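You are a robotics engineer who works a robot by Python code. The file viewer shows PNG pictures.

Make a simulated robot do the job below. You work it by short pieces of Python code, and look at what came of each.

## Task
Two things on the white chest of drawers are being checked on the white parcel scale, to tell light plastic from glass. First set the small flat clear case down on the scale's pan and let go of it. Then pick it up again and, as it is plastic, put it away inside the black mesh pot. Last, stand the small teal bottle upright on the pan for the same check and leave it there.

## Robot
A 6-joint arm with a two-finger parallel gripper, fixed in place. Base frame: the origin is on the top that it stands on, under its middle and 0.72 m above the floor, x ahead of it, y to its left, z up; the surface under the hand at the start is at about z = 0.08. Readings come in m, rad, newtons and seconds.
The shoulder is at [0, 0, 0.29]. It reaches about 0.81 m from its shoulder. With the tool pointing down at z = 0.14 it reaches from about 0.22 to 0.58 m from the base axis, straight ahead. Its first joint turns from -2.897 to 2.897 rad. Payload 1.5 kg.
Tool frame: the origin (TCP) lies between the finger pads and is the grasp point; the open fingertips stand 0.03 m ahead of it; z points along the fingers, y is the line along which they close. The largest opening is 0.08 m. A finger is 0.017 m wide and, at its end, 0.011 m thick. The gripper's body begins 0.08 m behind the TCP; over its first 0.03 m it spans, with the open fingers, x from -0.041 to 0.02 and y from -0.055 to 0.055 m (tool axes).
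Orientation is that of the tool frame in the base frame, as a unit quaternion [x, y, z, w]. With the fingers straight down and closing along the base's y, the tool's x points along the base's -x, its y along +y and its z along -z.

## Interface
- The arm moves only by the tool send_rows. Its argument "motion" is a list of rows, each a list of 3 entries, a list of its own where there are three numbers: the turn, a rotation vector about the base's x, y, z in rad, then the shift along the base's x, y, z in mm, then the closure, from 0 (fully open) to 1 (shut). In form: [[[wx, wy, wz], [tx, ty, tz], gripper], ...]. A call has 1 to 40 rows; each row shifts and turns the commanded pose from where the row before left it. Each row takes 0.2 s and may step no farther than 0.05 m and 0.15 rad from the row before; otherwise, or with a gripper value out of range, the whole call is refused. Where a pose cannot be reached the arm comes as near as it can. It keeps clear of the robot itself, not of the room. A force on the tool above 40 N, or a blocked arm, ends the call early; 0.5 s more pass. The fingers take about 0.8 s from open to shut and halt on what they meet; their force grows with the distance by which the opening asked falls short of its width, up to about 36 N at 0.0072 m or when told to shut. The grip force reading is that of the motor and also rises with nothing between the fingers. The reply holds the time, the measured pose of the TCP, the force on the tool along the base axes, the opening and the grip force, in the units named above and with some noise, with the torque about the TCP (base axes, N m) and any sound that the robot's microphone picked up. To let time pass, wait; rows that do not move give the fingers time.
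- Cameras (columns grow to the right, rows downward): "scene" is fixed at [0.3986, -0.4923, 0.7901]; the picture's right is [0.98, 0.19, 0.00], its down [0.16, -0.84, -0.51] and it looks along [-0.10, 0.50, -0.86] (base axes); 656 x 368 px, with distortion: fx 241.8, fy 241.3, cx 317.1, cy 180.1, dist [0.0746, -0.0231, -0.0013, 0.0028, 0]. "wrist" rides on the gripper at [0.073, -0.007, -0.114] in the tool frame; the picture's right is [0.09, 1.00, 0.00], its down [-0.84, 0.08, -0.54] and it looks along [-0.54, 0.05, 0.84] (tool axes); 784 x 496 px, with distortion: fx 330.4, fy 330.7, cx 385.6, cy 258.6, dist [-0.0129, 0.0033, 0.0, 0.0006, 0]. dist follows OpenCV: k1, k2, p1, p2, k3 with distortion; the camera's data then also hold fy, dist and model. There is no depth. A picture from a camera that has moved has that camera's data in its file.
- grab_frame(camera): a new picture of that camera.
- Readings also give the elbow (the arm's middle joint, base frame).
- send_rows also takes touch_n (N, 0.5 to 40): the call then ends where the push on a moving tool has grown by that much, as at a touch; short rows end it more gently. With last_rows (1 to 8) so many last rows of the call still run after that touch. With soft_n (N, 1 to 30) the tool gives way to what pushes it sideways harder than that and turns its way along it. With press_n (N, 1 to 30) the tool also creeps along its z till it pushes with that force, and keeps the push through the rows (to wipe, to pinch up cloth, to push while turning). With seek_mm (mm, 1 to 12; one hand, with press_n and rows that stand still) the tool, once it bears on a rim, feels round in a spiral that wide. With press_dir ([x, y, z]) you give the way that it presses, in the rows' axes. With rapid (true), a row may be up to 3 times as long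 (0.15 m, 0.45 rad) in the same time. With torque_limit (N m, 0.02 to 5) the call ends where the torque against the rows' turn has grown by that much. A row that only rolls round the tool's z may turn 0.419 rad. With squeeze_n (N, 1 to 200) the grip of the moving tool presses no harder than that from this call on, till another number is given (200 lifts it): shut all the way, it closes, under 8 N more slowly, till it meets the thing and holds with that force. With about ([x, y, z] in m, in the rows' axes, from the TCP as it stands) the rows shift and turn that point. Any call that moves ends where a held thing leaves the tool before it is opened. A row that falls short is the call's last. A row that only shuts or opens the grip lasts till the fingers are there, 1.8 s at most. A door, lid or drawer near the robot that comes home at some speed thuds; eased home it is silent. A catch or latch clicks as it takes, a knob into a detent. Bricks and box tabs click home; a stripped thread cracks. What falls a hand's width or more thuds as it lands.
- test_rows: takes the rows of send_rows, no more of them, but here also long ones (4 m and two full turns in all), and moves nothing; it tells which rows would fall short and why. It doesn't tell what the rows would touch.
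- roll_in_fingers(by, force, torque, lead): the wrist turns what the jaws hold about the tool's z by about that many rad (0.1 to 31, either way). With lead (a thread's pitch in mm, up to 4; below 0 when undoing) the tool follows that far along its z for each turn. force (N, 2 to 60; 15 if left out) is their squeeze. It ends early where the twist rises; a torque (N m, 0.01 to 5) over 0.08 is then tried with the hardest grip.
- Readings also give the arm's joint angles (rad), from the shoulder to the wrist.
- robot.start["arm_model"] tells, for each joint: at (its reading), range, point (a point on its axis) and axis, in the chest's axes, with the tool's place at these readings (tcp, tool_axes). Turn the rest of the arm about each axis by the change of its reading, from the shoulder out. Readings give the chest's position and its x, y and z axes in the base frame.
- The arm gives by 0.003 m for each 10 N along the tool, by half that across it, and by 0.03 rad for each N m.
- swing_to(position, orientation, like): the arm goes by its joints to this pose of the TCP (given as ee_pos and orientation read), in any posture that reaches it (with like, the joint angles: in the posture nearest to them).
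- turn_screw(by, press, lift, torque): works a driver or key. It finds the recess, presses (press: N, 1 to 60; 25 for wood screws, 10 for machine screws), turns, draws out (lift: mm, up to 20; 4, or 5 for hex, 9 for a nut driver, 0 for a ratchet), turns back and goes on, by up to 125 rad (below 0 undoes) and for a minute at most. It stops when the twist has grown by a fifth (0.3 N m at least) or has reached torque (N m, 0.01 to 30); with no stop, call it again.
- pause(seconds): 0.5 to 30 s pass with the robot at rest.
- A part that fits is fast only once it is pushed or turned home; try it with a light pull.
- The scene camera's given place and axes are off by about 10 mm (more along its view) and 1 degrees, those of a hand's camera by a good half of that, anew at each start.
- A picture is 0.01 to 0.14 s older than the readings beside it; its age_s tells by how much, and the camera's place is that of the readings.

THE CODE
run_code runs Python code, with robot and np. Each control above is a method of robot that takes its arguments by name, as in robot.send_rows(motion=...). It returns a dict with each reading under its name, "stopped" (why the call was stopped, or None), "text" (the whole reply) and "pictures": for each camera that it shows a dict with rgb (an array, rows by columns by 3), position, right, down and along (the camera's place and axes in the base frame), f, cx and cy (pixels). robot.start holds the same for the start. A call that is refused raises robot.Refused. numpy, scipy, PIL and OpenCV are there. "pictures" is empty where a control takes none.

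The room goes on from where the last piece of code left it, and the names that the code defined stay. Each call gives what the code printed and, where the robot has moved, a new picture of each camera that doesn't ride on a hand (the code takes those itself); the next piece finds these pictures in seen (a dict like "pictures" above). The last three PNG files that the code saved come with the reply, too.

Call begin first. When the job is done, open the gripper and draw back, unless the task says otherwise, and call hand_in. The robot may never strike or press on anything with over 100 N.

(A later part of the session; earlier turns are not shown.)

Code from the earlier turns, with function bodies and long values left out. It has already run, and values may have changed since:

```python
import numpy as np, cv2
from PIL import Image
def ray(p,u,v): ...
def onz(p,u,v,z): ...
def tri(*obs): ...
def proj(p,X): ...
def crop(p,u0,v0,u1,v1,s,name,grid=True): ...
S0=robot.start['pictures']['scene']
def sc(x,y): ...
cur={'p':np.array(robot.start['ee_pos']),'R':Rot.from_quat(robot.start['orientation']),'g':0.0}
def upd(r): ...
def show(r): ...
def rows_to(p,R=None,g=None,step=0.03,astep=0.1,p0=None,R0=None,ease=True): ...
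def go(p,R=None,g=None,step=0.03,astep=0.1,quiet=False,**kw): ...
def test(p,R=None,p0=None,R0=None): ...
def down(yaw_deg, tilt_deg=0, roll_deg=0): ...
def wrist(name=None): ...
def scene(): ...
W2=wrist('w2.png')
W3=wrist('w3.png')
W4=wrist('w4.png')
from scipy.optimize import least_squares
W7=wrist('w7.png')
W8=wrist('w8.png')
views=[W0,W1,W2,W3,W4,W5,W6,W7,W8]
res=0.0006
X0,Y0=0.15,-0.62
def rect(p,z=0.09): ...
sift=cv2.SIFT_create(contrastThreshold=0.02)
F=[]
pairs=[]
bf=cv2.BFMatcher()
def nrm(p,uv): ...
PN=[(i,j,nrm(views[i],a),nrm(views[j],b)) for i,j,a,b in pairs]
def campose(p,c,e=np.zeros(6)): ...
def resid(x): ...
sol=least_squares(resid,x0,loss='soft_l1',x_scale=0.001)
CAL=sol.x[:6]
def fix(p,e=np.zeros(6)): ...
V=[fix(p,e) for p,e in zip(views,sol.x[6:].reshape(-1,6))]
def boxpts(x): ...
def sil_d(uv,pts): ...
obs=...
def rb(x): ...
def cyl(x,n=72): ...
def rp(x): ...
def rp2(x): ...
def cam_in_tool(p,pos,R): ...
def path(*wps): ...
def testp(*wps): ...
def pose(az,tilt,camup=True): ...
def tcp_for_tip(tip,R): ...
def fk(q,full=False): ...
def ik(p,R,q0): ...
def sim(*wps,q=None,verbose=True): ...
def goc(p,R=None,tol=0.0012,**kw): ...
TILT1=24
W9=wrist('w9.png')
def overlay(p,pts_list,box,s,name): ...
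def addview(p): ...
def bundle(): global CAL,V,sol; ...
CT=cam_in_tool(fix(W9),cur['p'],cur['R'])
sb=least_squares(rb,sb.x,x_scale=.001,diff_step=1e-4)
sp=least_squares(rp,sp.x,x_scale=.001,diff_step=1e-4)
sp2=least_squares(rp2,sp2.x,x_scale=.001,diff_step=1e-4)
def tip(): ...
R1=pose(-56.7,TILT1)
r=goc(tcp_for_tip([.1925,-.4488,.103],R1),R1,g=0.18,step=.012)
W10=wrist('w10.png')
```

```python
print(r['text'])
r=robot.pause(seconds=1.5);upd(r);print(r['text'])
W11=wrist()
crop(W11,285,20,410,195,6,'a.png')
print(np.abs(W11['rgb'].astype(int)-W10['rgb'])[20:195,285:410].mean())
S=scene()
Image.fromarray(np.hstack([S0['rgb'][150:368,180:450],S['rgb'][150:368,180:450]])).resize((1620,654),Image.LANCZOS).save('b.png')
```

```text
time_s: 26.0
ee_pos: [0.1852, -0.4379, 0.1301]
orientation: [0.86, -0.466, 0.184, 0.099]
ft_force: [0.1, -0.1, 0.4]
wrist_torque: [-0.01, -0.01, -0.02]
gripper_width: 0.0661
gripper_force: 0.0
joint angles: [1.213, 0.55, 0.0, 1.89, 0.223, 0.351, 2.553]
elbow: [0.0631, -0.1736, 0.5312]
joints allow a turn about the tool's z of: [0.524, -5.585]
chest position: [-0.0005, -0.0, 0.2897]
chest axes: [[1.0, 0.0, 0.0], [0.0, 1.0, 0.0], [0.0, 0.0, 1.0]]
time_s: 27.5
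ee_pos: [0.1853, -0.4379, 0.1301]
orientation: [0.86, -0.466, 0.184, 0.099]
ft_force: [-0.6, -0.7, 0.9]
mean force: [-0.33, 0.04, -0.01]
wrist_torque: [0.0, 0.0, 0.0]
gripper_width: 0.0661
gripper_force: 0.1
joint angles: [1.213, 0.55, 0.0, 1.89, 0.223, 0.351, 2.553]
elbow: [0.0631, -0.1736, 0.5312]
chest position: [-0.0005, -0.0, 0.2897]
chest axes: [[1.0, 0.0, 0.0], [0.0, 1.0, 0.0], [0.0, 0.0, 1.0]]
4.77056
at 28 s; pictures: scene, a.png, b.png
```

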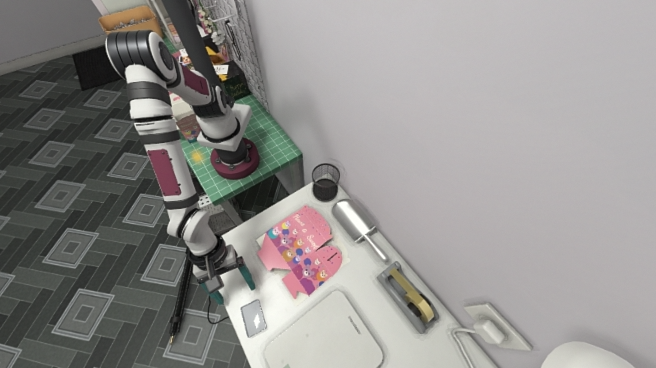

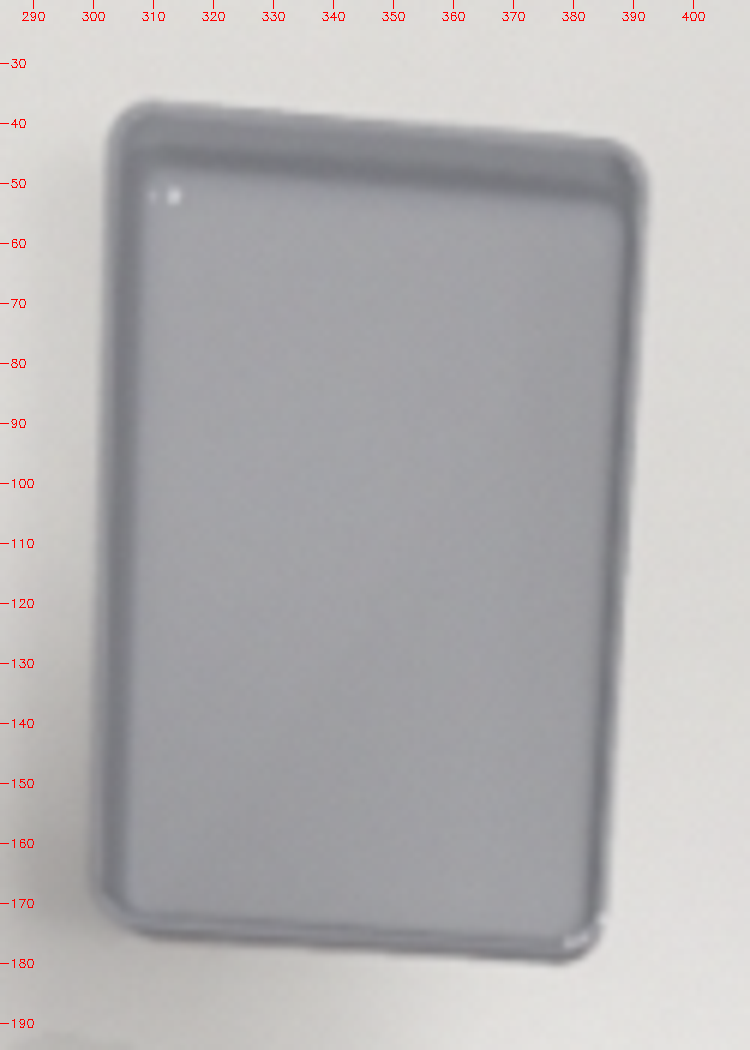

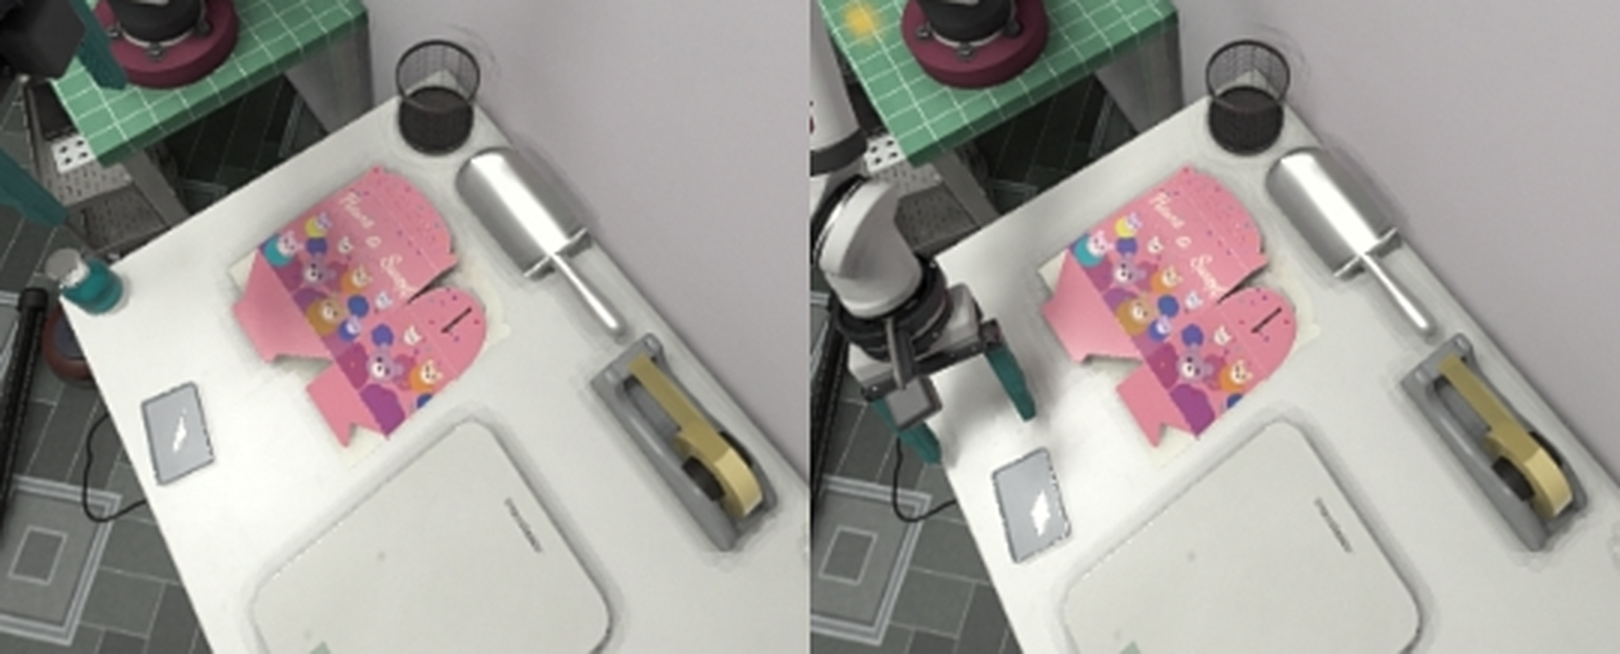

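```python
CAL_B=CAL.copy();CAL_A=np.array([0.0047,-0.0071,-0.0029,0.0021,0.0107,-0.0076])
CAL=0.5*(CAL_A+CAL_B)
def fitcase(p,o,x0,z0):
    f=lambda x: sil_d(proj(p,boxpts([x[0],x[1],x[2],.0677,.0455,z0,.0101])),o)
    s=least_squares(f,x0,x_scale=.001,diff_step=1e-4);print(s.x,np.degrees(s.x[2]),s.fun.round(1));return s.x
o=[(315,36.2),(380,41.8),(392.5,58),(385.7,168),(372,180),(315,176.3),(299,162),(302,52)]
for z0 in(.076,.08,.084): x=fitcase(fix(W11),o,[.24,-.5,-1],z0)
x=fitcase(fix(W11),o,[.24,-.5,-1],.08)
R1=pose(np.degrees(x[2]),TILT1)
go(cur['p']+[0,0,.012],quiet=True)
r=goc(tcp_for_tip([x[0],x[1],.115],R1),R1,step=.015)
r=goc(tcp_for_tip([x[0],x[1],.101],R1),R1,step=.007)
print(tip())
W12=wrist('w12.png')
overlay(fix(W12),[boxpts([*x,.0677,.0455,.08,.0101])],(280,140,470,320),5,'a.png')
```

```text
[ 0.2438 -0.4929 -0.9636] -55.20910802794469 [2.  2.  1.7 1.6 2.3 2.4 1.6 1.7]
[ 0.2428 -0.4921 -0.9633] -55.195477979295234 [0.7 0.7 0.7 0.7 0.8 0.9 0.7 0.7]
[ 0.2418 -0.4913 -0.9631] -55.18434524879818 [-0.7 -0.7 -0.3 -0.3 -0.8 -0.7 -0.2 -0.3]
[ 0.2428 -0.4921 -0.9633] -55.195477979295234 [0.7 0.7 0.7 0.7 0.8 0.9 0.7 0.7]
t 30.5 p [0.2361, -0.4823, 0.1413] q [0.868, -0.452, 0.184, 0.096] F [-0.3, -0.3, 0.1] T [-0.02, 0.01, 0.0] w 0.0661 gf 0.0 J [1.147, 0.682, 0.0, 1.581, 0.024, 0.545, 2.686] stop None
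t 32.5 p [0.2362, -0.4813, 0.1276] q [0.867, -0.452, 0.185, 0.098] F [0.2, 0.0, 0.3] T [-0.04, -0.01, -0.03] w 0.0661 gf 0.0 J [1.145, 0.707, 0.0, 1.599, 0.051, 0.494, 2.684] stop None
[ 0.2432 -0.4914  0.1002]
at 32 s; pictures: scene, w12.png, a.png
```

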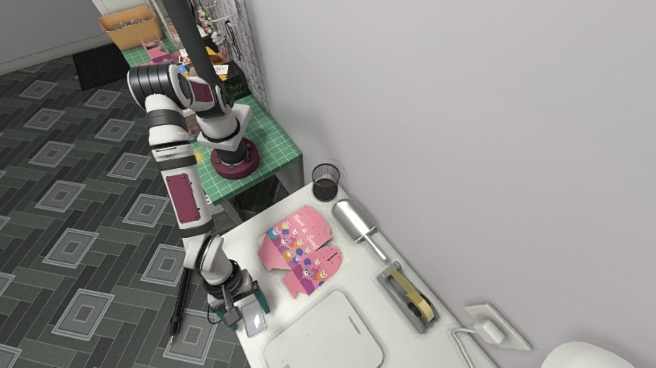

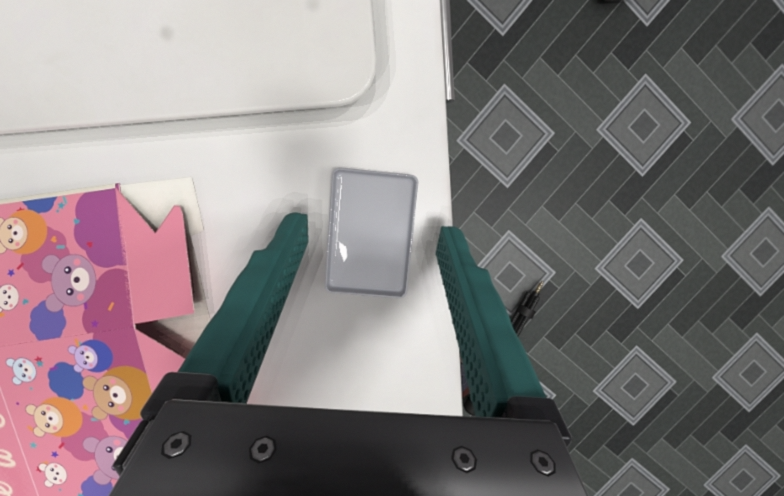

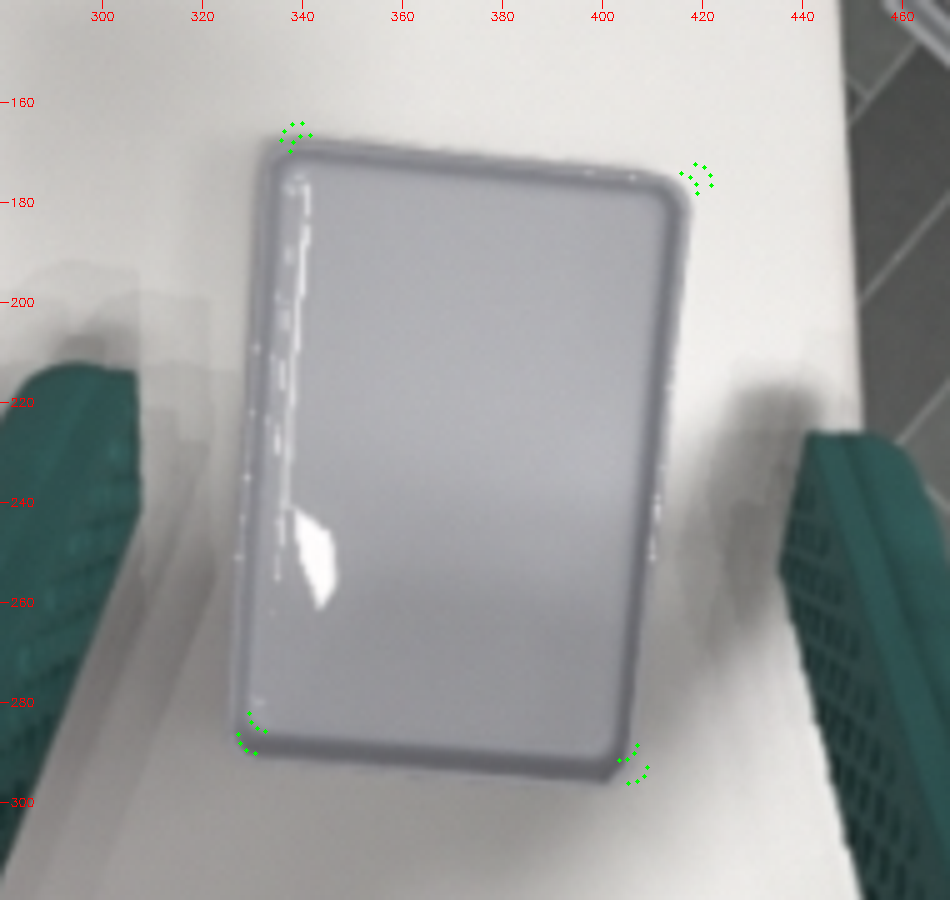

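```python
r=robot.send_rows(motion=[[[0,0,0],[0,0,-1.0],cur['g']]]*22,touch_n=2.0);upd(r);show(r);print(tip(),r['text'])
```

```text
t 36.8 p [0.2369, -0.4803, 0.1105] q [0.868, -0.451, 0.184, 0.096] F [-1.1, 1.1, -0.1] T [0.0, 0.0, 0.02] w 0.0661 gf 0.0 J [1.143, 0.742, 0.0, 1.606, 0.079, 0.449, 2.683] stop stopped in row 19: the force on the tool changed by as much as was asked; the commanded pose now lies on the row's line, as far along as the tool got
[ 0.2439 -0.4903  0.0831] time_s: 36.8
ee_pos: [0.2369, -0.4803, 0.1105]
orientation: [0.868, -0.451, 0.184, 0.096]
ft_force: [-1.1, 1.1, -0.1]
wrist_torque: [0.0, 0.0, 0.02]
gripper_width: 0.0661
gripper_force: 0.0
joint angles: [1.143, 0.742, 0.0, 1.606, 0.079, 0.449, 2.683]
elbow: [0.0929, -0.2031, 0.4907]
joints allow a turn about the tool's z of: [0.349, -5.585]
chest position: [-0.0005, -0.0, 0.2897]
chest axes: [[1.0, 0.0, 0.0], [0.0, 1.0, 0.0], [0.0, 0.0, 1.0]]
stopped in row 19: the force on the tool changed by as much as was asked; the commanded pose now lies on the row's line, as far along as the tool got
at 37 s; pictures: scene
```

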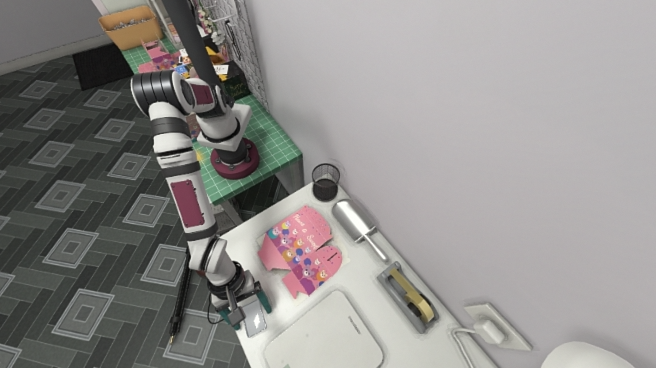

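```python
r=robot.send_rows(motion=[[[0,0,0],[0,0,1.2],cur['g']],[[0,0,0],[0,0,0],cur['g']]]);upd(r);show(r);print(tip())
W13=wrist('w13.png')
r=robot.send_rows(motion=[[[0,0,0],[0,0,0],.33]]);upd(r);show(r)
cur['g']=1.0
r=robot.send_rows(motion=[[[0,0,0],[0,0,0],1.0]]*3,squeeze_n=7);upd(r);show(r);print(tip())
W14=wrist('w14.png')
```

```text
t 37.4 p [0.2365, -0.4809, 0.1117] q [0.868, -0.451, 0.184, 0.097] F [-0.1, 0.4, -0.7] T [0.0, -0.02, 0.01] w 0.0661 gf 0.0 J [1.143, 0.738, 0.0, 1.606, 0.075, 0.452, 2.684] stop None
[ 0.2435 -0.4909  0.0843]
t 38.2 p [0.2365, -0.4809, 0.1117] q [0.867, -0.452, 0.184, 0.098] F [-0.4, 0.3, -0.2] T [0.0, 0.0, 0.02] w 0.054 gf 0.0 J [1.143, 0.738, 0.0, 1.606, 0.075, 0.452, 2.684] stop None
t 40.2 p [0.2365, -0.4809, 0.1117] q [0.867, -0.452, 0.184, 0.098] F [-0.3, 0.1, 0.1] T [0.01, 0.01, -0.02] w 0.0459 gf 9.7 J [1.143, 0.738, 0.0, 1.606, 0.075, 0.452, 2.684] stop None
[ 0.2434 -0.491   0.0843]
at 40 s; pictures: scene, w13.png, w14.png
```

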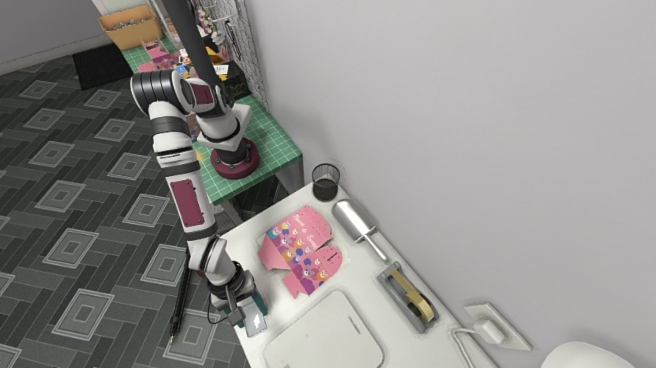

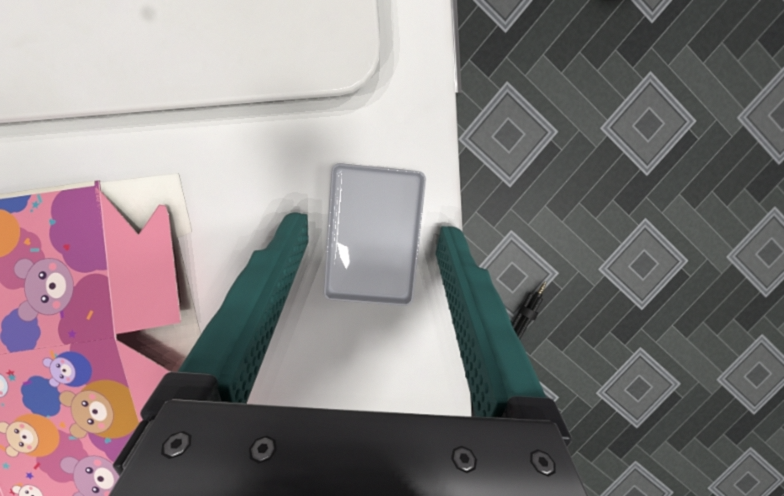

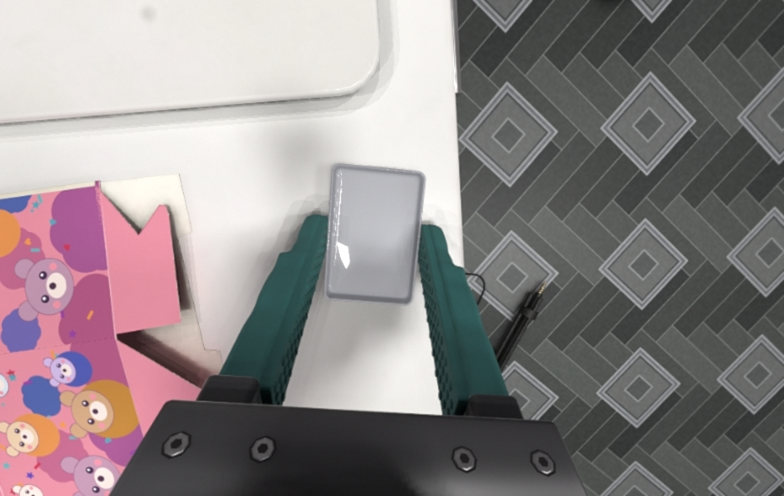

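```python
tipA=tip().copy()
r=go(cur['p']+[0,0,.015],step=.005)
r=go(cur['p']+[0,0,.04],step=.015)
W15=wrist('w15.png')
R2=pose(-24,TILT1)
b=tcp_for_tip([.413,-.512,.128],R2)
sim((b,R2),(b-[0,0,.028],R2))
if r['gripper_width']>.04 and not r['stopped']:
    r=goc(b,R2,step=.015,astep=.06)
    W16=wrist('w16.png');print(tip())
```

```text
t 41.4 p [0.238, -0.4794, 0.1274] q [0.867, -0.452, 0.184, 0.098] F [-0.2, -0.5, 0.5] T [-0.01, -0.03, -0.01] w 0.0459 gf 9.5 J [1.143, 0.707, 0.0, 1.604, 0.051, 0.49, 2.69] stop None
t 42.7 p [0.2375, -0.4796, 0.1684] q [0.867, -0.452, 0.184, 0.098] F [0.1, 0.1, 0.3] T [-0.02, -0.03, 0.0] w 0.0459 gf 9.0 J [1.143, 0.63, 0.0, 1.573, -0.016, 0.613, 2.695] stop None
q [ 0.98  1.16  0.6  -0.08  1.22  2.16] err 0.0000 minlim 0.31(j6) min|j5| 0.61 maxstep 0.23 wrist [ 0.318 -0.47   0.361]
q [ 0.98  1.18  0.65 -0.04  1.13  2.16] err 0.0000 minlim 0.56(j3) min|j5| 1.13 maxstep 0.05 wrist [ 0.318 -0.47   0.333]
t 47.4 p [0.4017, -0.5059, 0.1546] q [0.957, -0.202, 0.203, 0.042] F [0.4, -0.7, 0.3] T [-0.01, 0.01, 0.01] w 0.0459 gf 9.1 J [0.976, 1.157, 0.0, 0.6, -0.084, 1.22, 2.155] stop None
[ 0.4129 -0.5108  0.1272]
at 47 s; pictures: scene, w15.png, w16.png
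```

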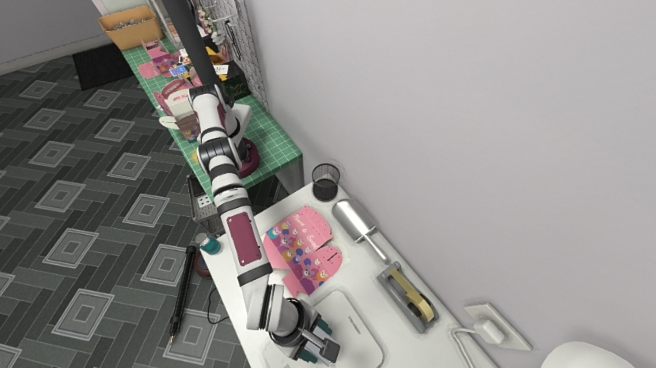

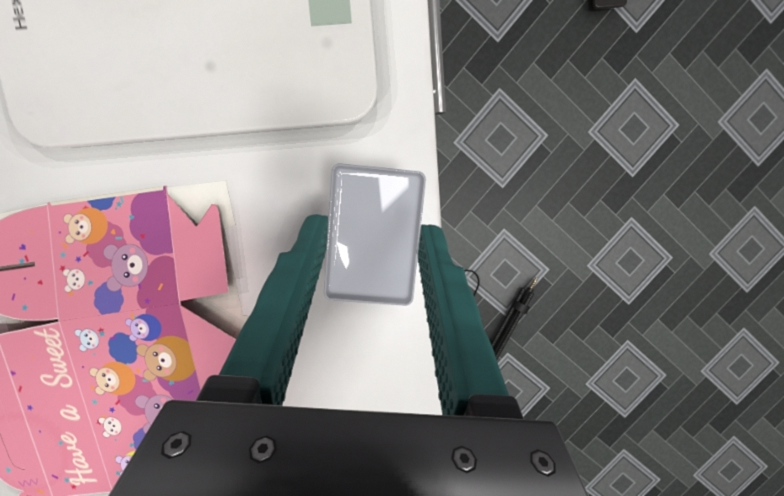

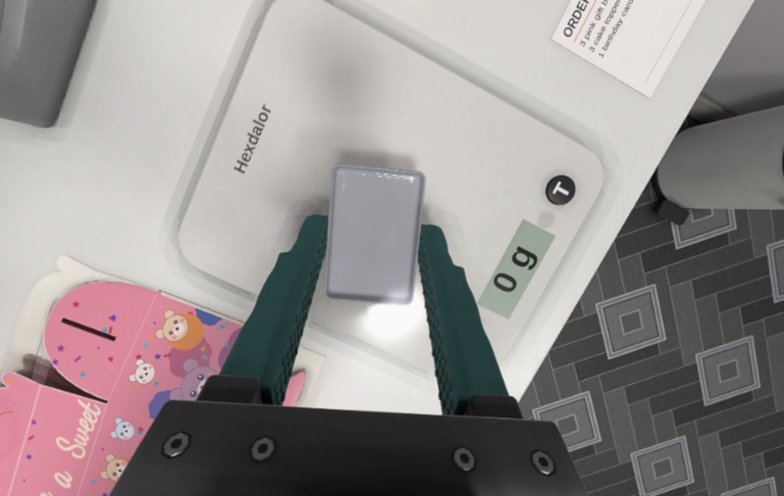

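```python
print('T',tri((fix(W16),560,189),(fix(W8),576,276),(fix(W2),30,141),(fix(W7),388,384)))
r=goc(tcp_for_tip([.420,-.515,.112],R2),R2,step=.006)
r=robot.send_rows(motion=[[[0,0,0],[0,0,-0.8],1.0]]*22,touch_n=1.5);upd(r);show(r);print(tip())
W17=wrist('w17.png')
```

```text
T (array([ 0.4013, -0.628 ,  0.0954]), [0.0014, 0.0009, 0.0014, 0.0017])
t 49.7 p [0.4107, -0.5105, 0.1393] q [0.956, -0.208, 0.203, 0.044] F [0.3, -0.5, 0.2] T [0.01, 0.0, 0.01] w 0.0459 gf 9.9 J [0.967, 1.234, 0.0, 0.497, -0.101, 1.244, 2.175] stop None
t 53.0 p [0.4115, -0.5096, 0.1306] q [0.956, -0.207, 0.204, 0.047] F [0.2, 0.2, 0.4] T [0.03, -0.02, -0.02] w 0.0459 gf 9.3 J [0.963, 1.236, 0.0, 0.529, -0.084, 1.197, 2.183] stop stopped in row 14: the force on the tool changed by as much as was asked; the commanded pose now lies on the row's line, as far along as the tool got
[ 0.4226 -0.5148  0.1032]
at 53 s; pictures: scene, w17.png
```

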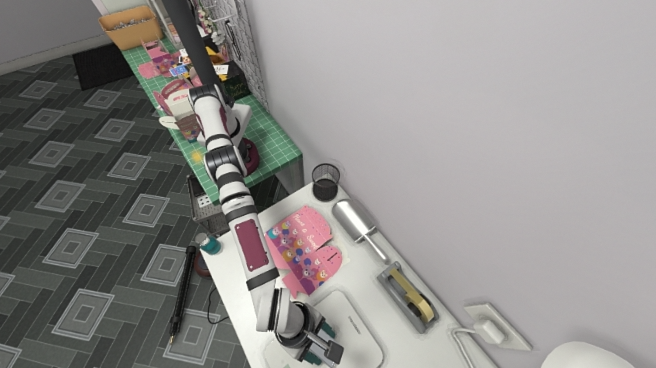

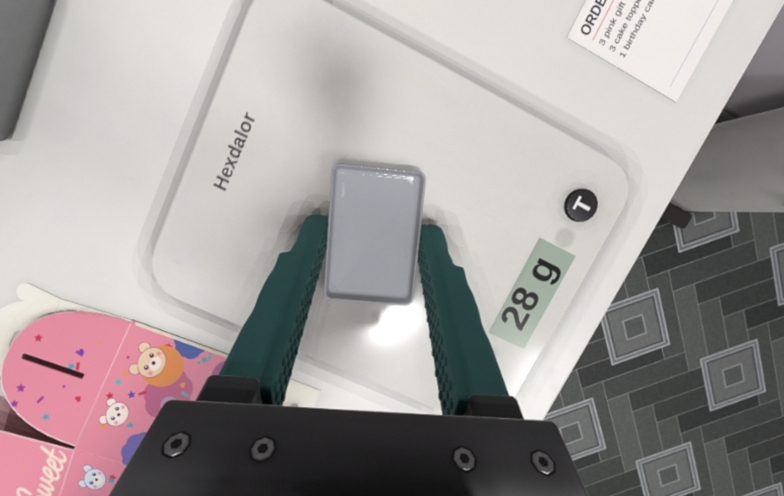

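```python
cur['g']=0.18
r=robot.send_rows(motion=[[[0,0,0],[0,0,0],.36],[[0,0,0],[0,0,0],.18]]);upd(r);show(r)
r=go(cur['p']+[0,0,.015],step=.005)
r=go(cur['p']+[-.025,.02,.05],step=.015)
r=robot.pause(seconds=3);upd(r)
W18=wrist('w18.png')
```

```text
t 54.0 p [0.4115, -0.5095, 0.1306] q [0.956, -0.207, 0.204, 0.047] F [0.5, 0.4, 0.0] T [0.03, -0.03, 0.02] w 0.0658 gf 0.1 J [0.963, 1.236, 0.0, 0.529, -0.084, 1.197, 2.183] stop None
t 55.4 p [0.4095, -0.5087, 0.146] q [0.956, -0.207, 0.204, 0.047] F [0.2, 0.7, -0.1] T [0.06, 0.0, -0.01] w 0.0658 gf 0.0 J [0.965, 1.21, 0.0, 0.527, -0.098, 1.229, 2.18] stop None
t 56.9 p [0.3846, -0.4902, 0.1959] q [0.956, -0.207, 0.204, 0.048] F [0.3, 0.3, 0.2] T [0.01, 0.0, -0.02] w 0.0658 gf 0.1 J [0.983, 0.962, 0.0, 0.845, -0.056, 1.15, 2.166] stop None
at 60 s; pictures: scene, w18.png
```

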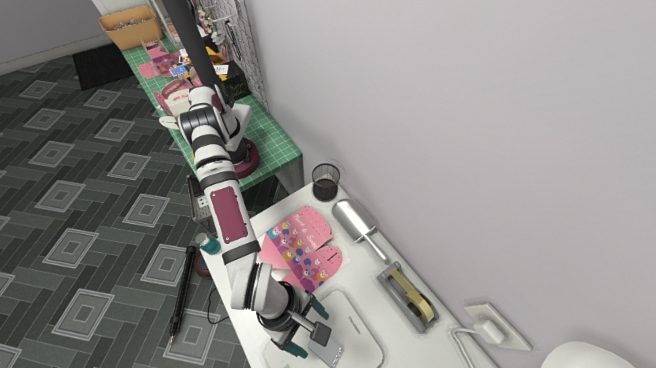

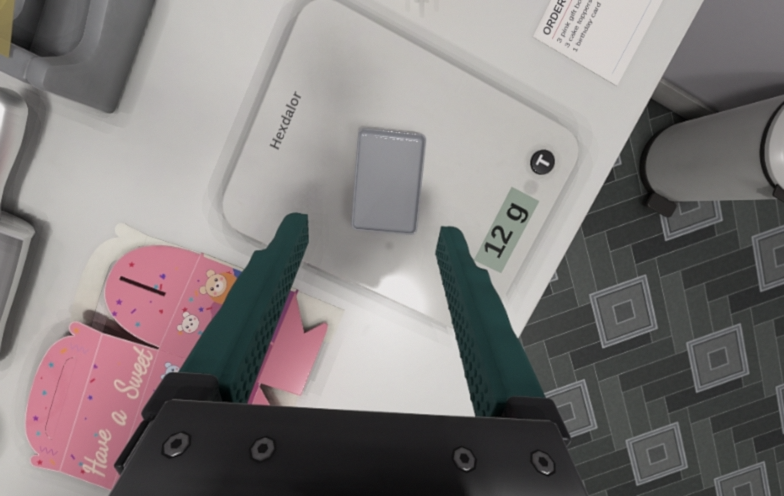

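```python
def silhouette(p,seed,box,thr=None):
    u0,v0,u1,v1=box;s=4
    g=cv2.resize(p['rgb'][v0:v1,u0:u1],None,fx=s,fy=s,interpolation=cv2.INTER_CUBIC).astype(float).mean(2)
    bg=np.median(np.r_[g[0],g[-1]]);fg=g[int((seed[1]-v0)*s),int((seed[0]-u0)*s)]
    thr=bg-0.65*(bg-fg) if thr is None else thr
    n,l=cv2.connectedComponents((g<thr).astype(np.uint8))
    m=(l==l[int((seed[1]-v0)*s),int((seed[0]-u0)*s)]).astype(np.uint8)
    c=max(cv2.findContours(m,cv2.RETR_EXTERNAL,cv2.CHAIN_APPROX_NONE)[0],key=len)[:,0]
    return (c[::12]+.5)/s-.5+[u0,v0]
def fitcase2(p,o,x0,z0):
    f=lambda x: sil_d(proj(p,boxpts([x[0],x[1],x[2],.0677,.0458,z0,.0101])),o)
    s=least_squares(f,x0,x_scale=.001,diff_step=1e-4,loss='soft_l1');print(s.x,np.degrees(s.x[2]),'res',s.fun.mean().round(2),s.fun.std().round(2));return s.x
o=silhouette(W18,(388,180),(340,112,436,242))
xc=fitcase2(fix(W18),o,[.422,-.515,-.42],.099)
for nm,p,uv in(('floor/wall',W3,(440,141)),('floor/wall',W4,(447,127))): X=onz(fix(p),*uv,-.72);print(nm,X,(X[0]+X[1]))
for uv in[(20,250),(200,258),(322,266)]: X=onz(fix(W3),*uv,.08);print('back edge',X,X[0]+X[1])
CALs=CAL
V=[fix(p,e) for p,e in zip(views,sol.x[6:].reshape(-1,6))]
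sp=least_squares(rp,sp.x,x_scale=.001,diff_step=1e-4);print('rim',sp.x,np.std(sp.fun))
sp2=least_squares(rp2,sp2.x,x_scale=.001,diff_step=1e-4);print('bot',sp2.x,np.std(sp2.fun))
AL=62;az=np.degrees(xc[2]);u=np.array([np.cos(xc[2]),np.sin(xc[2]),0])
R3=pose(az,AL)
corner=np.array([xc[0],xc[1],.100])+u*(-.0339+.015)
T3=corner+R3.apply([.0085,0,0]);print(T3)
g3=tcp_for_tip(T3,R3)
q=sim((g3+[0,0,.05],R3),(g3,R3),(g3+[0,0,.08],R3))
testp((g3+[0,0,.05],R3),(g3,R3),(g3+[0,0,.08],R3))
R4=down(45,-15)
q=sim(([.34,-.40,.28],down(155,0)),([.30,-.32,.28],down(100)),([.28,-.25,.28],down(45)),q=q)
```

```text
[ 0.4212 -0.5111 -0.5026] -28.795135826348776 res 5.95 4.27
floor/wall [ 0.2486  0.0738 -0.72  ] 0.32235226793771343
floor/wall [ 0.2399  0.08   -0.72  ] 0.3198918664503354
back edge [ 0.7077 -0.3754  0.08  ] 0.33236223294138567
back edge [ 0.5443 -0.226   0.08  ] 0.31828088498779283
back edge [ 0.4346 -0.1204  0.08  ] 0.314194669589968
rim [ 0.3578 -0.1103  0.1755  0.0402  0.0086] 0.7264351889905569
bot [ 0.3562 -0.1119  0.0868  0.0405  0.0052] 0.3862038480211575
[ 0.4081 -0.5039  0.1075]
q [1.08 0.83 1.59 1.88 0.67 0.54] err 0.0000 minlim 0.82(j3) min|j5| 0.51 maxstep 0.33 wrist [ 0.211 -0.395  0.277]
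q [1.08 0.96 1.57 1.99 0.73 0.38] err 0.0000 minlim 0.88(j4) min|j5| 0.67 maxstep 0.09 wrist [ 0.211 -0.395  0.227]
q [1.08 0.77 1.59 1.79 0.64 0.67] err 0.0000 minlim 0.88(j4) min|j5| 0.64 maxstep 0.08 wrist [ 0.211 -0.395  0.307]
every row is in reach
q [ 0.87  0.86  0.67 -0.65  1.97  2.07] err 0.0000 minlim 0.64(j3) min|j5| 0.51 maxstep 0.32 wrist [ 0.34  -0.4    0.505]
q [ 0.82  0.46  1.36 -0.46  1.57  3.26] err 0.0000 minlim -0.25(j6) min|j5| 1.57 maxstep 0.12 wrist [ 0.3   -0.32   0.505]
q [ 0.73  0.25  1.68 -0.41  1.44  4.35] err 0.0000 minlim -1.35(j6) min|j5| 1.44 maxstep 0.10 wrist [ 0.28  -0.25   0.505]
at 60 s; pictures: scene
```

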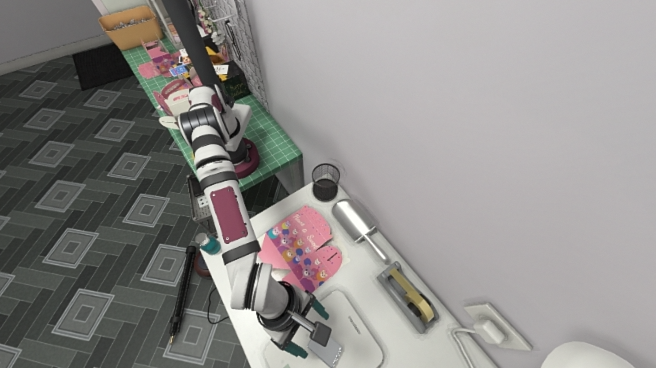

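```python
g=W18['rgb'].astype(float).mean(2);print(g[180,345:432:2].round())
o=silhouette(W18,(388,180),(340,112,436,242),thr=g[180,388]+6)
xc=fitcase2(fix(W18),o,[.422,-.515,-.42],.099)
overlay(fix(W18),[boxpts([*xc,.0677,.0458,.099,.0101])],(335,110,440,250),7,'a.png')
```

```text
[132. 130. 129. 127. 124. 132. 129. 139. 139. 139. 140. 139. 141. 141.
 141. 141. 140. 141. 139. 140. 141. 141. 141. 141. 140. 140. 139. 142.
 141. 141. 141. 141. 140. 139. 141. 140. 130. 105. 141. 181. 181. 183.
 185. 186.]
[ 0.4211 -0.5108 -0.5214] -29.873838347862428 res 5.3 4.21
at 60 s; pictures: a.png
```

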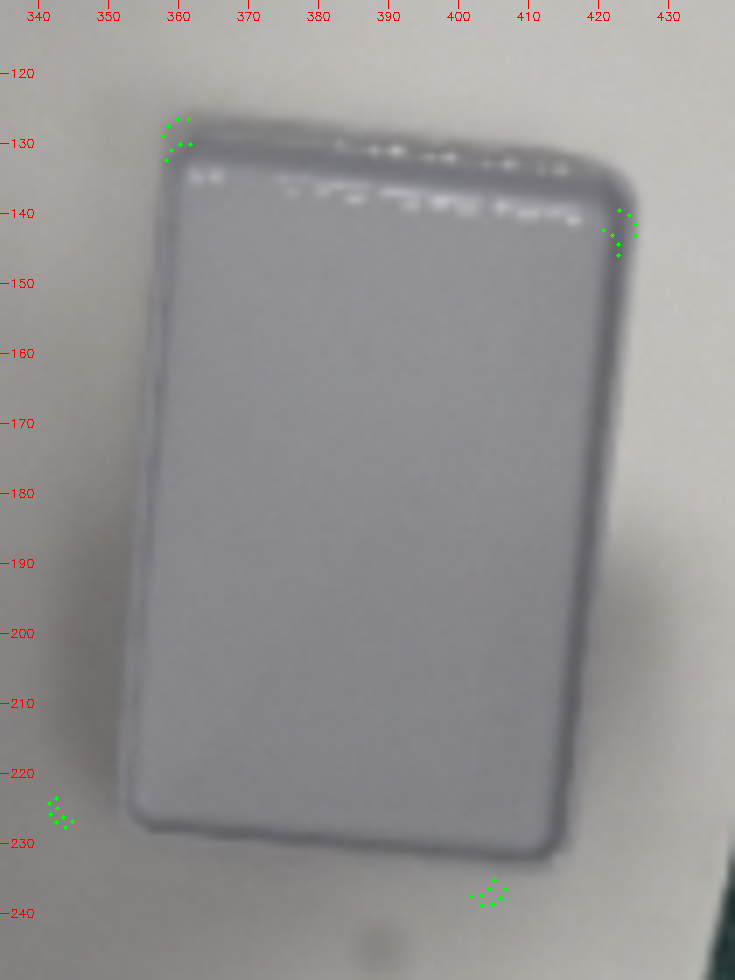

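```python
o=[(365,126.7),(415,131.8),(425.3,145),(416,225),(405,233),(360,229.3),(351.3,220),(357.3,140)]
xc=fitcase2(fix(W18),o,[.422,-.515,-.42],.099)
az=np.degrees(xc[2]);u=np.array([np.cos(xc[2]),np.sin(xc[2]),0])
R3=pose(az,AL)
corner=np.array([xc[0],xc[1],.100])+u*(-.0339+.015)
T3=corner+R3.apply([.0085,0,0]);print(T3)
g3=tcp_for_tip(T3,R3)
q=sim((g3+[0,0,.05],R3),(g3,R3),(g3+[0,0,.08],R3))
testp((g3+[0,0,.05],R3),(g3,R3),(g3+[0,0,.08],R3))
r=goc(g3+[0,0,.05],R3,step=.01,astep=.035)
W19=wrist('w19.png');print(tip())
overlay(fix(W19),[boxpts([*xc,.0677,.0458,.099,.0101])],(300,170,460,350),5,'a.png')
```

```text
[ 0.4217 -0.5145 -0.425 ] -24.353457842087803 res -0.26 0.32
[ 0.4081 -0.5084  0.1075]
q [1.12 0.87 1.52 1.68 0.73 0.65] err 0.0000 minlim 0.82(j3) min|j5| 0.59 maxstep 0.28 wrist [ 0.203 -0.415  0.277]
q [1.12 0.99 1.49 1.79 0.77 0.49] err 0.0000 minlim 1.05(j3) min|j5| 0.73 maxstep 0.08 wrist [ 0.203 -0.416  0.227]
q [1.12 0.81 1.52 1.6  0.71 0.76] err 0.0000 minlim 1.05(j3) min|j5| 0.71 maxstep 0.08 wrist [ 0.203 -0.415  0.307]
every row is in reach
t 65.0 p [0.3834, -0.4971, 0.1707] q [0.838, -0.18, 0.504, 0.108] F [-0.5, -0.4, -0.5] T [-0.01, 0.03, -0.03] w 0.0658 gf 0.0 J [1.117, 0.871, 0.0, 1.515, 1.676, 0.735, 0.648] stop None
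[ 0.4076 -0.508   0.1566]
at 65 s; pictures: scene, w19.png, a.png
```

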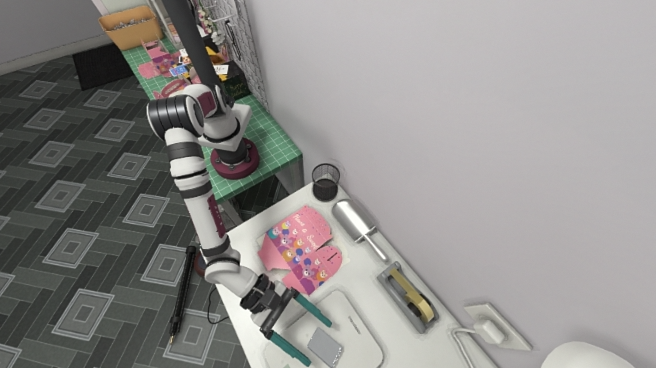

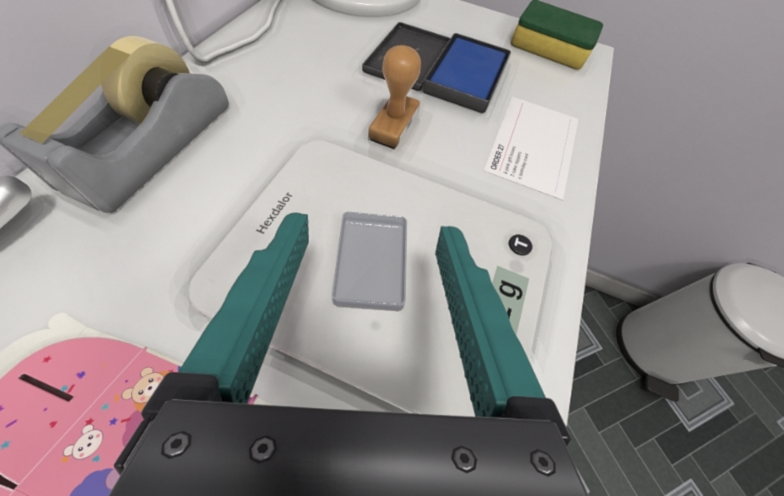

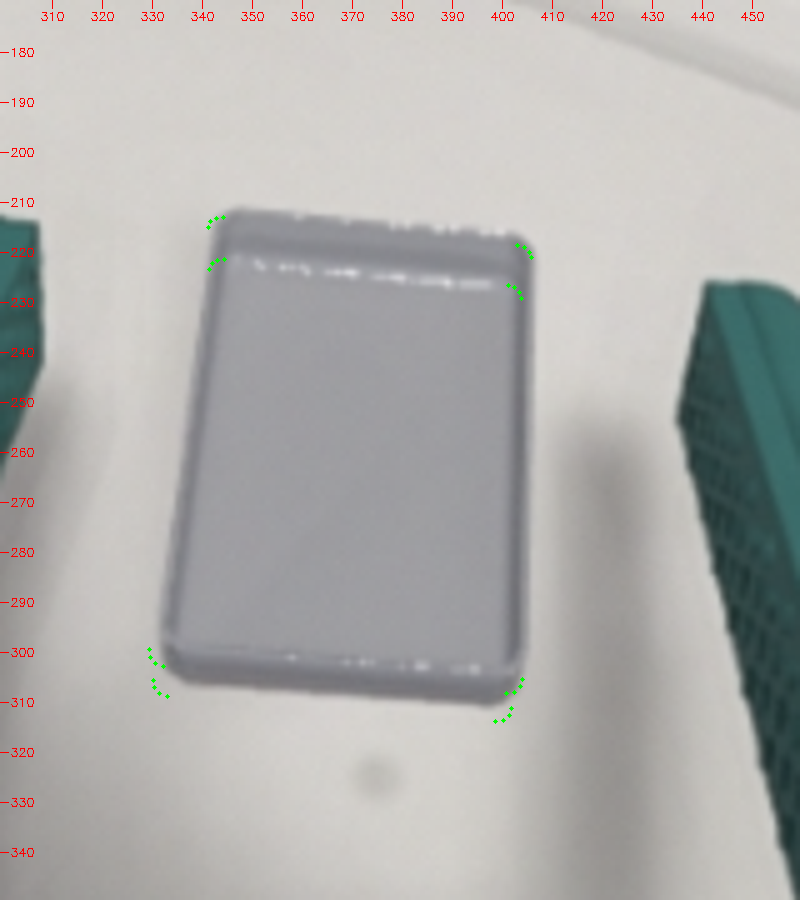

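```python
r=go(g3+[0,0,.012],R3,step=.004,touch_n=3);print(tip())
W20=wrist('w20.png')
overlay(fix(W20),[boxpts([*xc,.0677,.0458,.099,.0101])],(290,130,470,320),5,'a.png')
```

```text
t 67.7 p [0.3833, -0.4979, 0.1338] q [0.838, -0.18, 0.503, 0.108] F [0.5, 0.9, -0.4] T [-0.03, -0.02, -0.01] w 0.0658 gf 0.0 J [1.119, 0.96, 0.0, 1.503, 1.761, 0.766, 0.522] stop None
[ 0.4074 -0.5088  0.1197]
at 68 s; pictures: scene, w20.png, a.png
```

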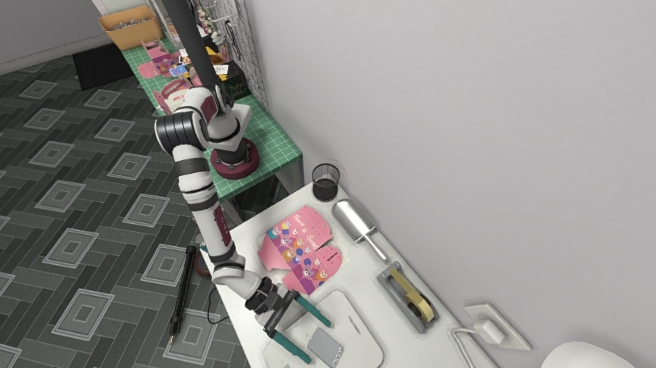

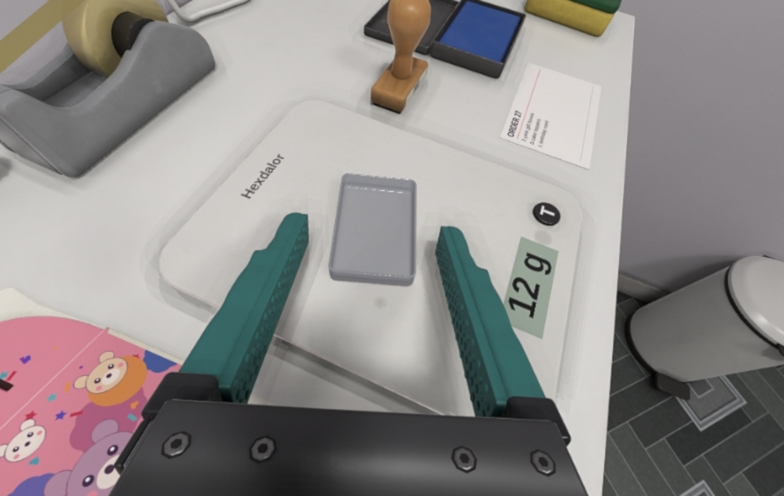

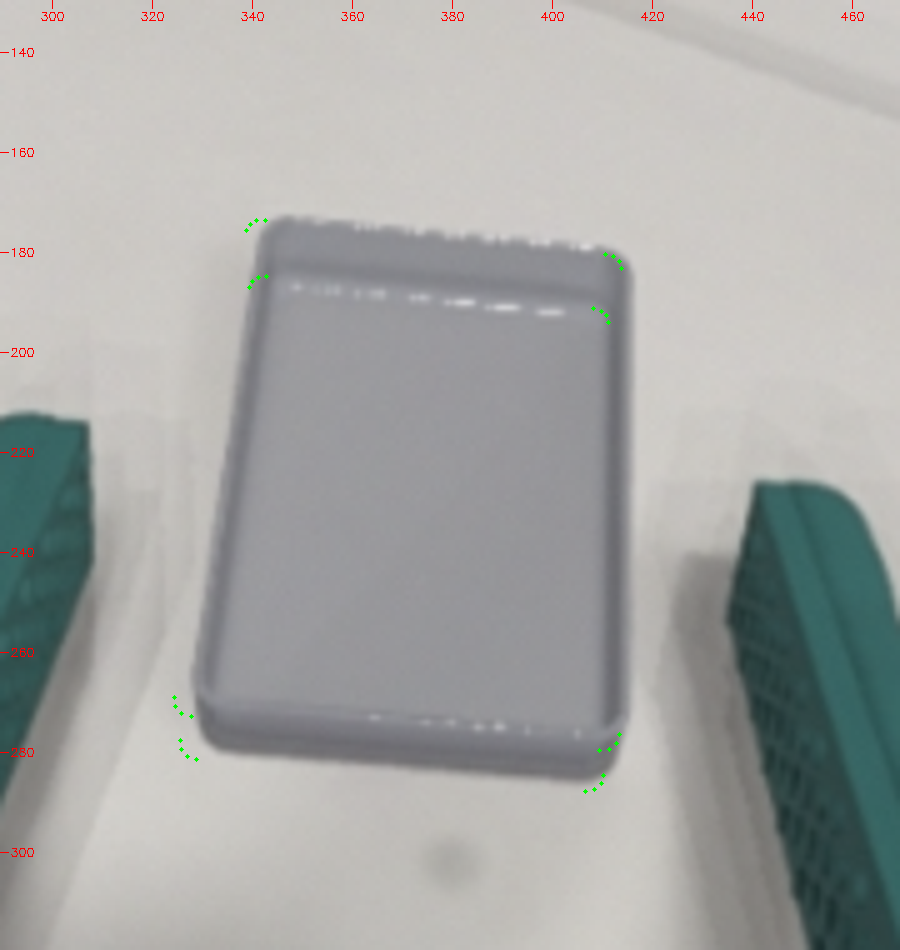

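```python
r=robot.send_rows(motion=[[[0,0,0],[0,0,-0.8],cur['g']]]*20,touch_n=1.5);upd(r);show(r);print(tip())
Wt=wrist();crop(Wt,280,130,580,350,3,'a.png')
r=robot.send_rows(motion=[[[0,0,0],[0,0,1.0],cur['g']],[[0,0,0],[0,0,0],cur['g']]]);upd(r);show(r);print(tip())
W21=wrist('w21.png')
```

```text
t 72.1 p [0.383, -0.4976, 0.1206] q [0.838, -0.18, 0.503, 0.108] F [1.4, 0.2, 1.2] T [-0.02, 0.03, 0.0] w 0.0658 gf 0.2 J [1.119, 0.993, 0.0, 1.491, 1.785, 0.777, 0.483] stop stopped in row 20: the force on the tool changed by as much as was asked; the commanded pose now lies on the row's line, as far along as the tool got
[ 0.4071 -0.5085  0.1065]
t 72.6 p [0.385, -0.4959, 0.1213] q [0.838, -0.181, 0.503, 0.108] F [0.3, -0.6, 0.7] T [-0.02, 0.02, -0.02] w 0.0658 gf 0.1 J [1.115, 0.99, 0.0, 1.496, 1.789, 0.775, 0.482] stop None
[ 0.4091 -0.5068  0.1072]
at 73 s; pictures: scene, a.png, w21.png
```

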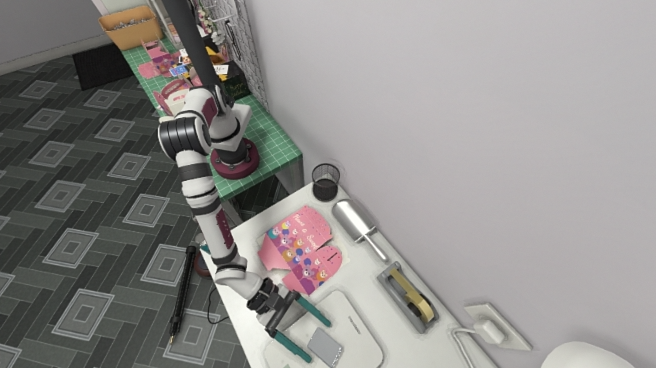

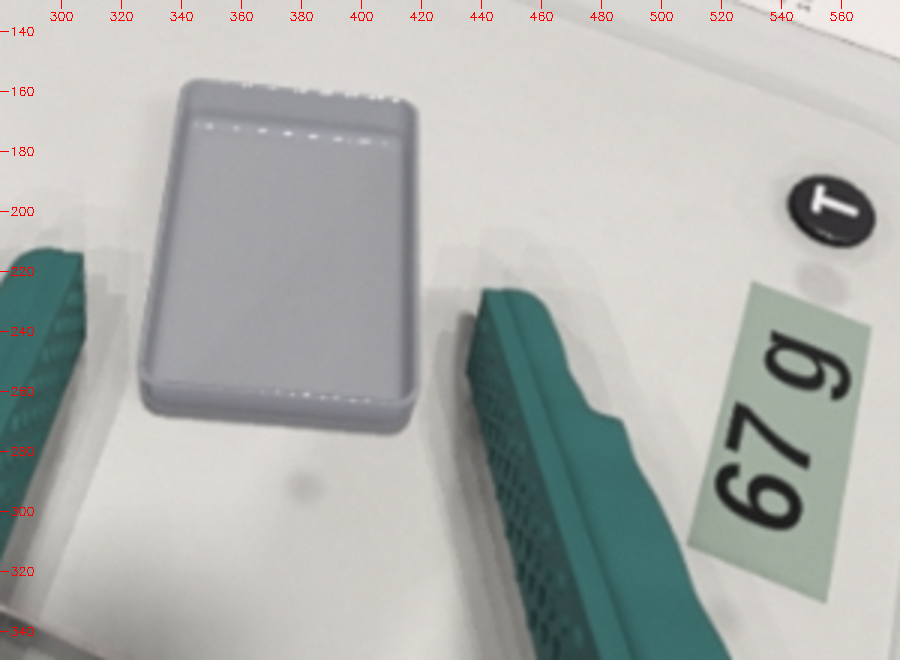

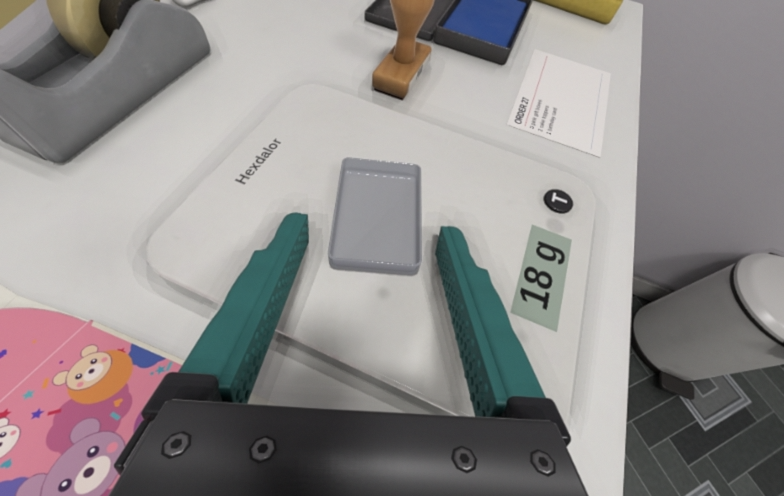

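```python
r=robot.send_rows(motion=[[[0,0,0],[0,0,0],.3]]);upd(r)
cur['g']=1.0
r=robot.send_rows(motion=[[[0,0,0],[0,0,0],1.0]]*2,squeeze_n=7);upd(r);show(r)
r=robot.send_rows(motion=[[[0,0,0],[0,0,0],1.0]]*2,squeeze_n=13);upd(r);show(r);print(tip())
W22=wrist();G22=(cur['p'].copy(),cur['R'])
r=go(cur['p']+[0,0,.015],step=.004)
W23=wrist('w23.png')
crop(W22,290,130,470,320,5,'a.png');crop(W23,290,130,470,320,5,'b.png')
```

```text
t 75.2 p [0.3834, -0.4973, 0.1211] q [0.838, -0.182, 0.503, 0.109] F [0.0, -0.6, 0.7] T [0.03, -0.02, -0.03] w 0.0456 gf 7.3 J [1.115, 0.991, 0.0, 1.494, 1.794, 0.771, 0.482] stop None
t 75.9 p [0.3834, -0.4973, 0.1211] q [0.838, -0.182, 0.503, 0.109] F [0.0, -1.4, 0.5] T [0.0, 0.0, 0.04] w 0.0458 gf 10.2 J [1.115, 0.991, 0.0, 1.494, 1.794, 0.771, 0.482] stop None
[ 0.4075 -0.5083  0.107 ]
t 77.5 p [0.3835, -0.4979, 0.1365] q [0.838, -0.182, 0.503, 0.109] F [-0.7, -0.1, -0.3] T [-0.02, -0.04, -0.01] w 0.0458 gf 10.5 J [1.115, 0.953, 0.0, 1.503, 1.763, 0.757, 0.532] stop None
at 78 s; pictures: scene, w23.png, a.png, b.png
```

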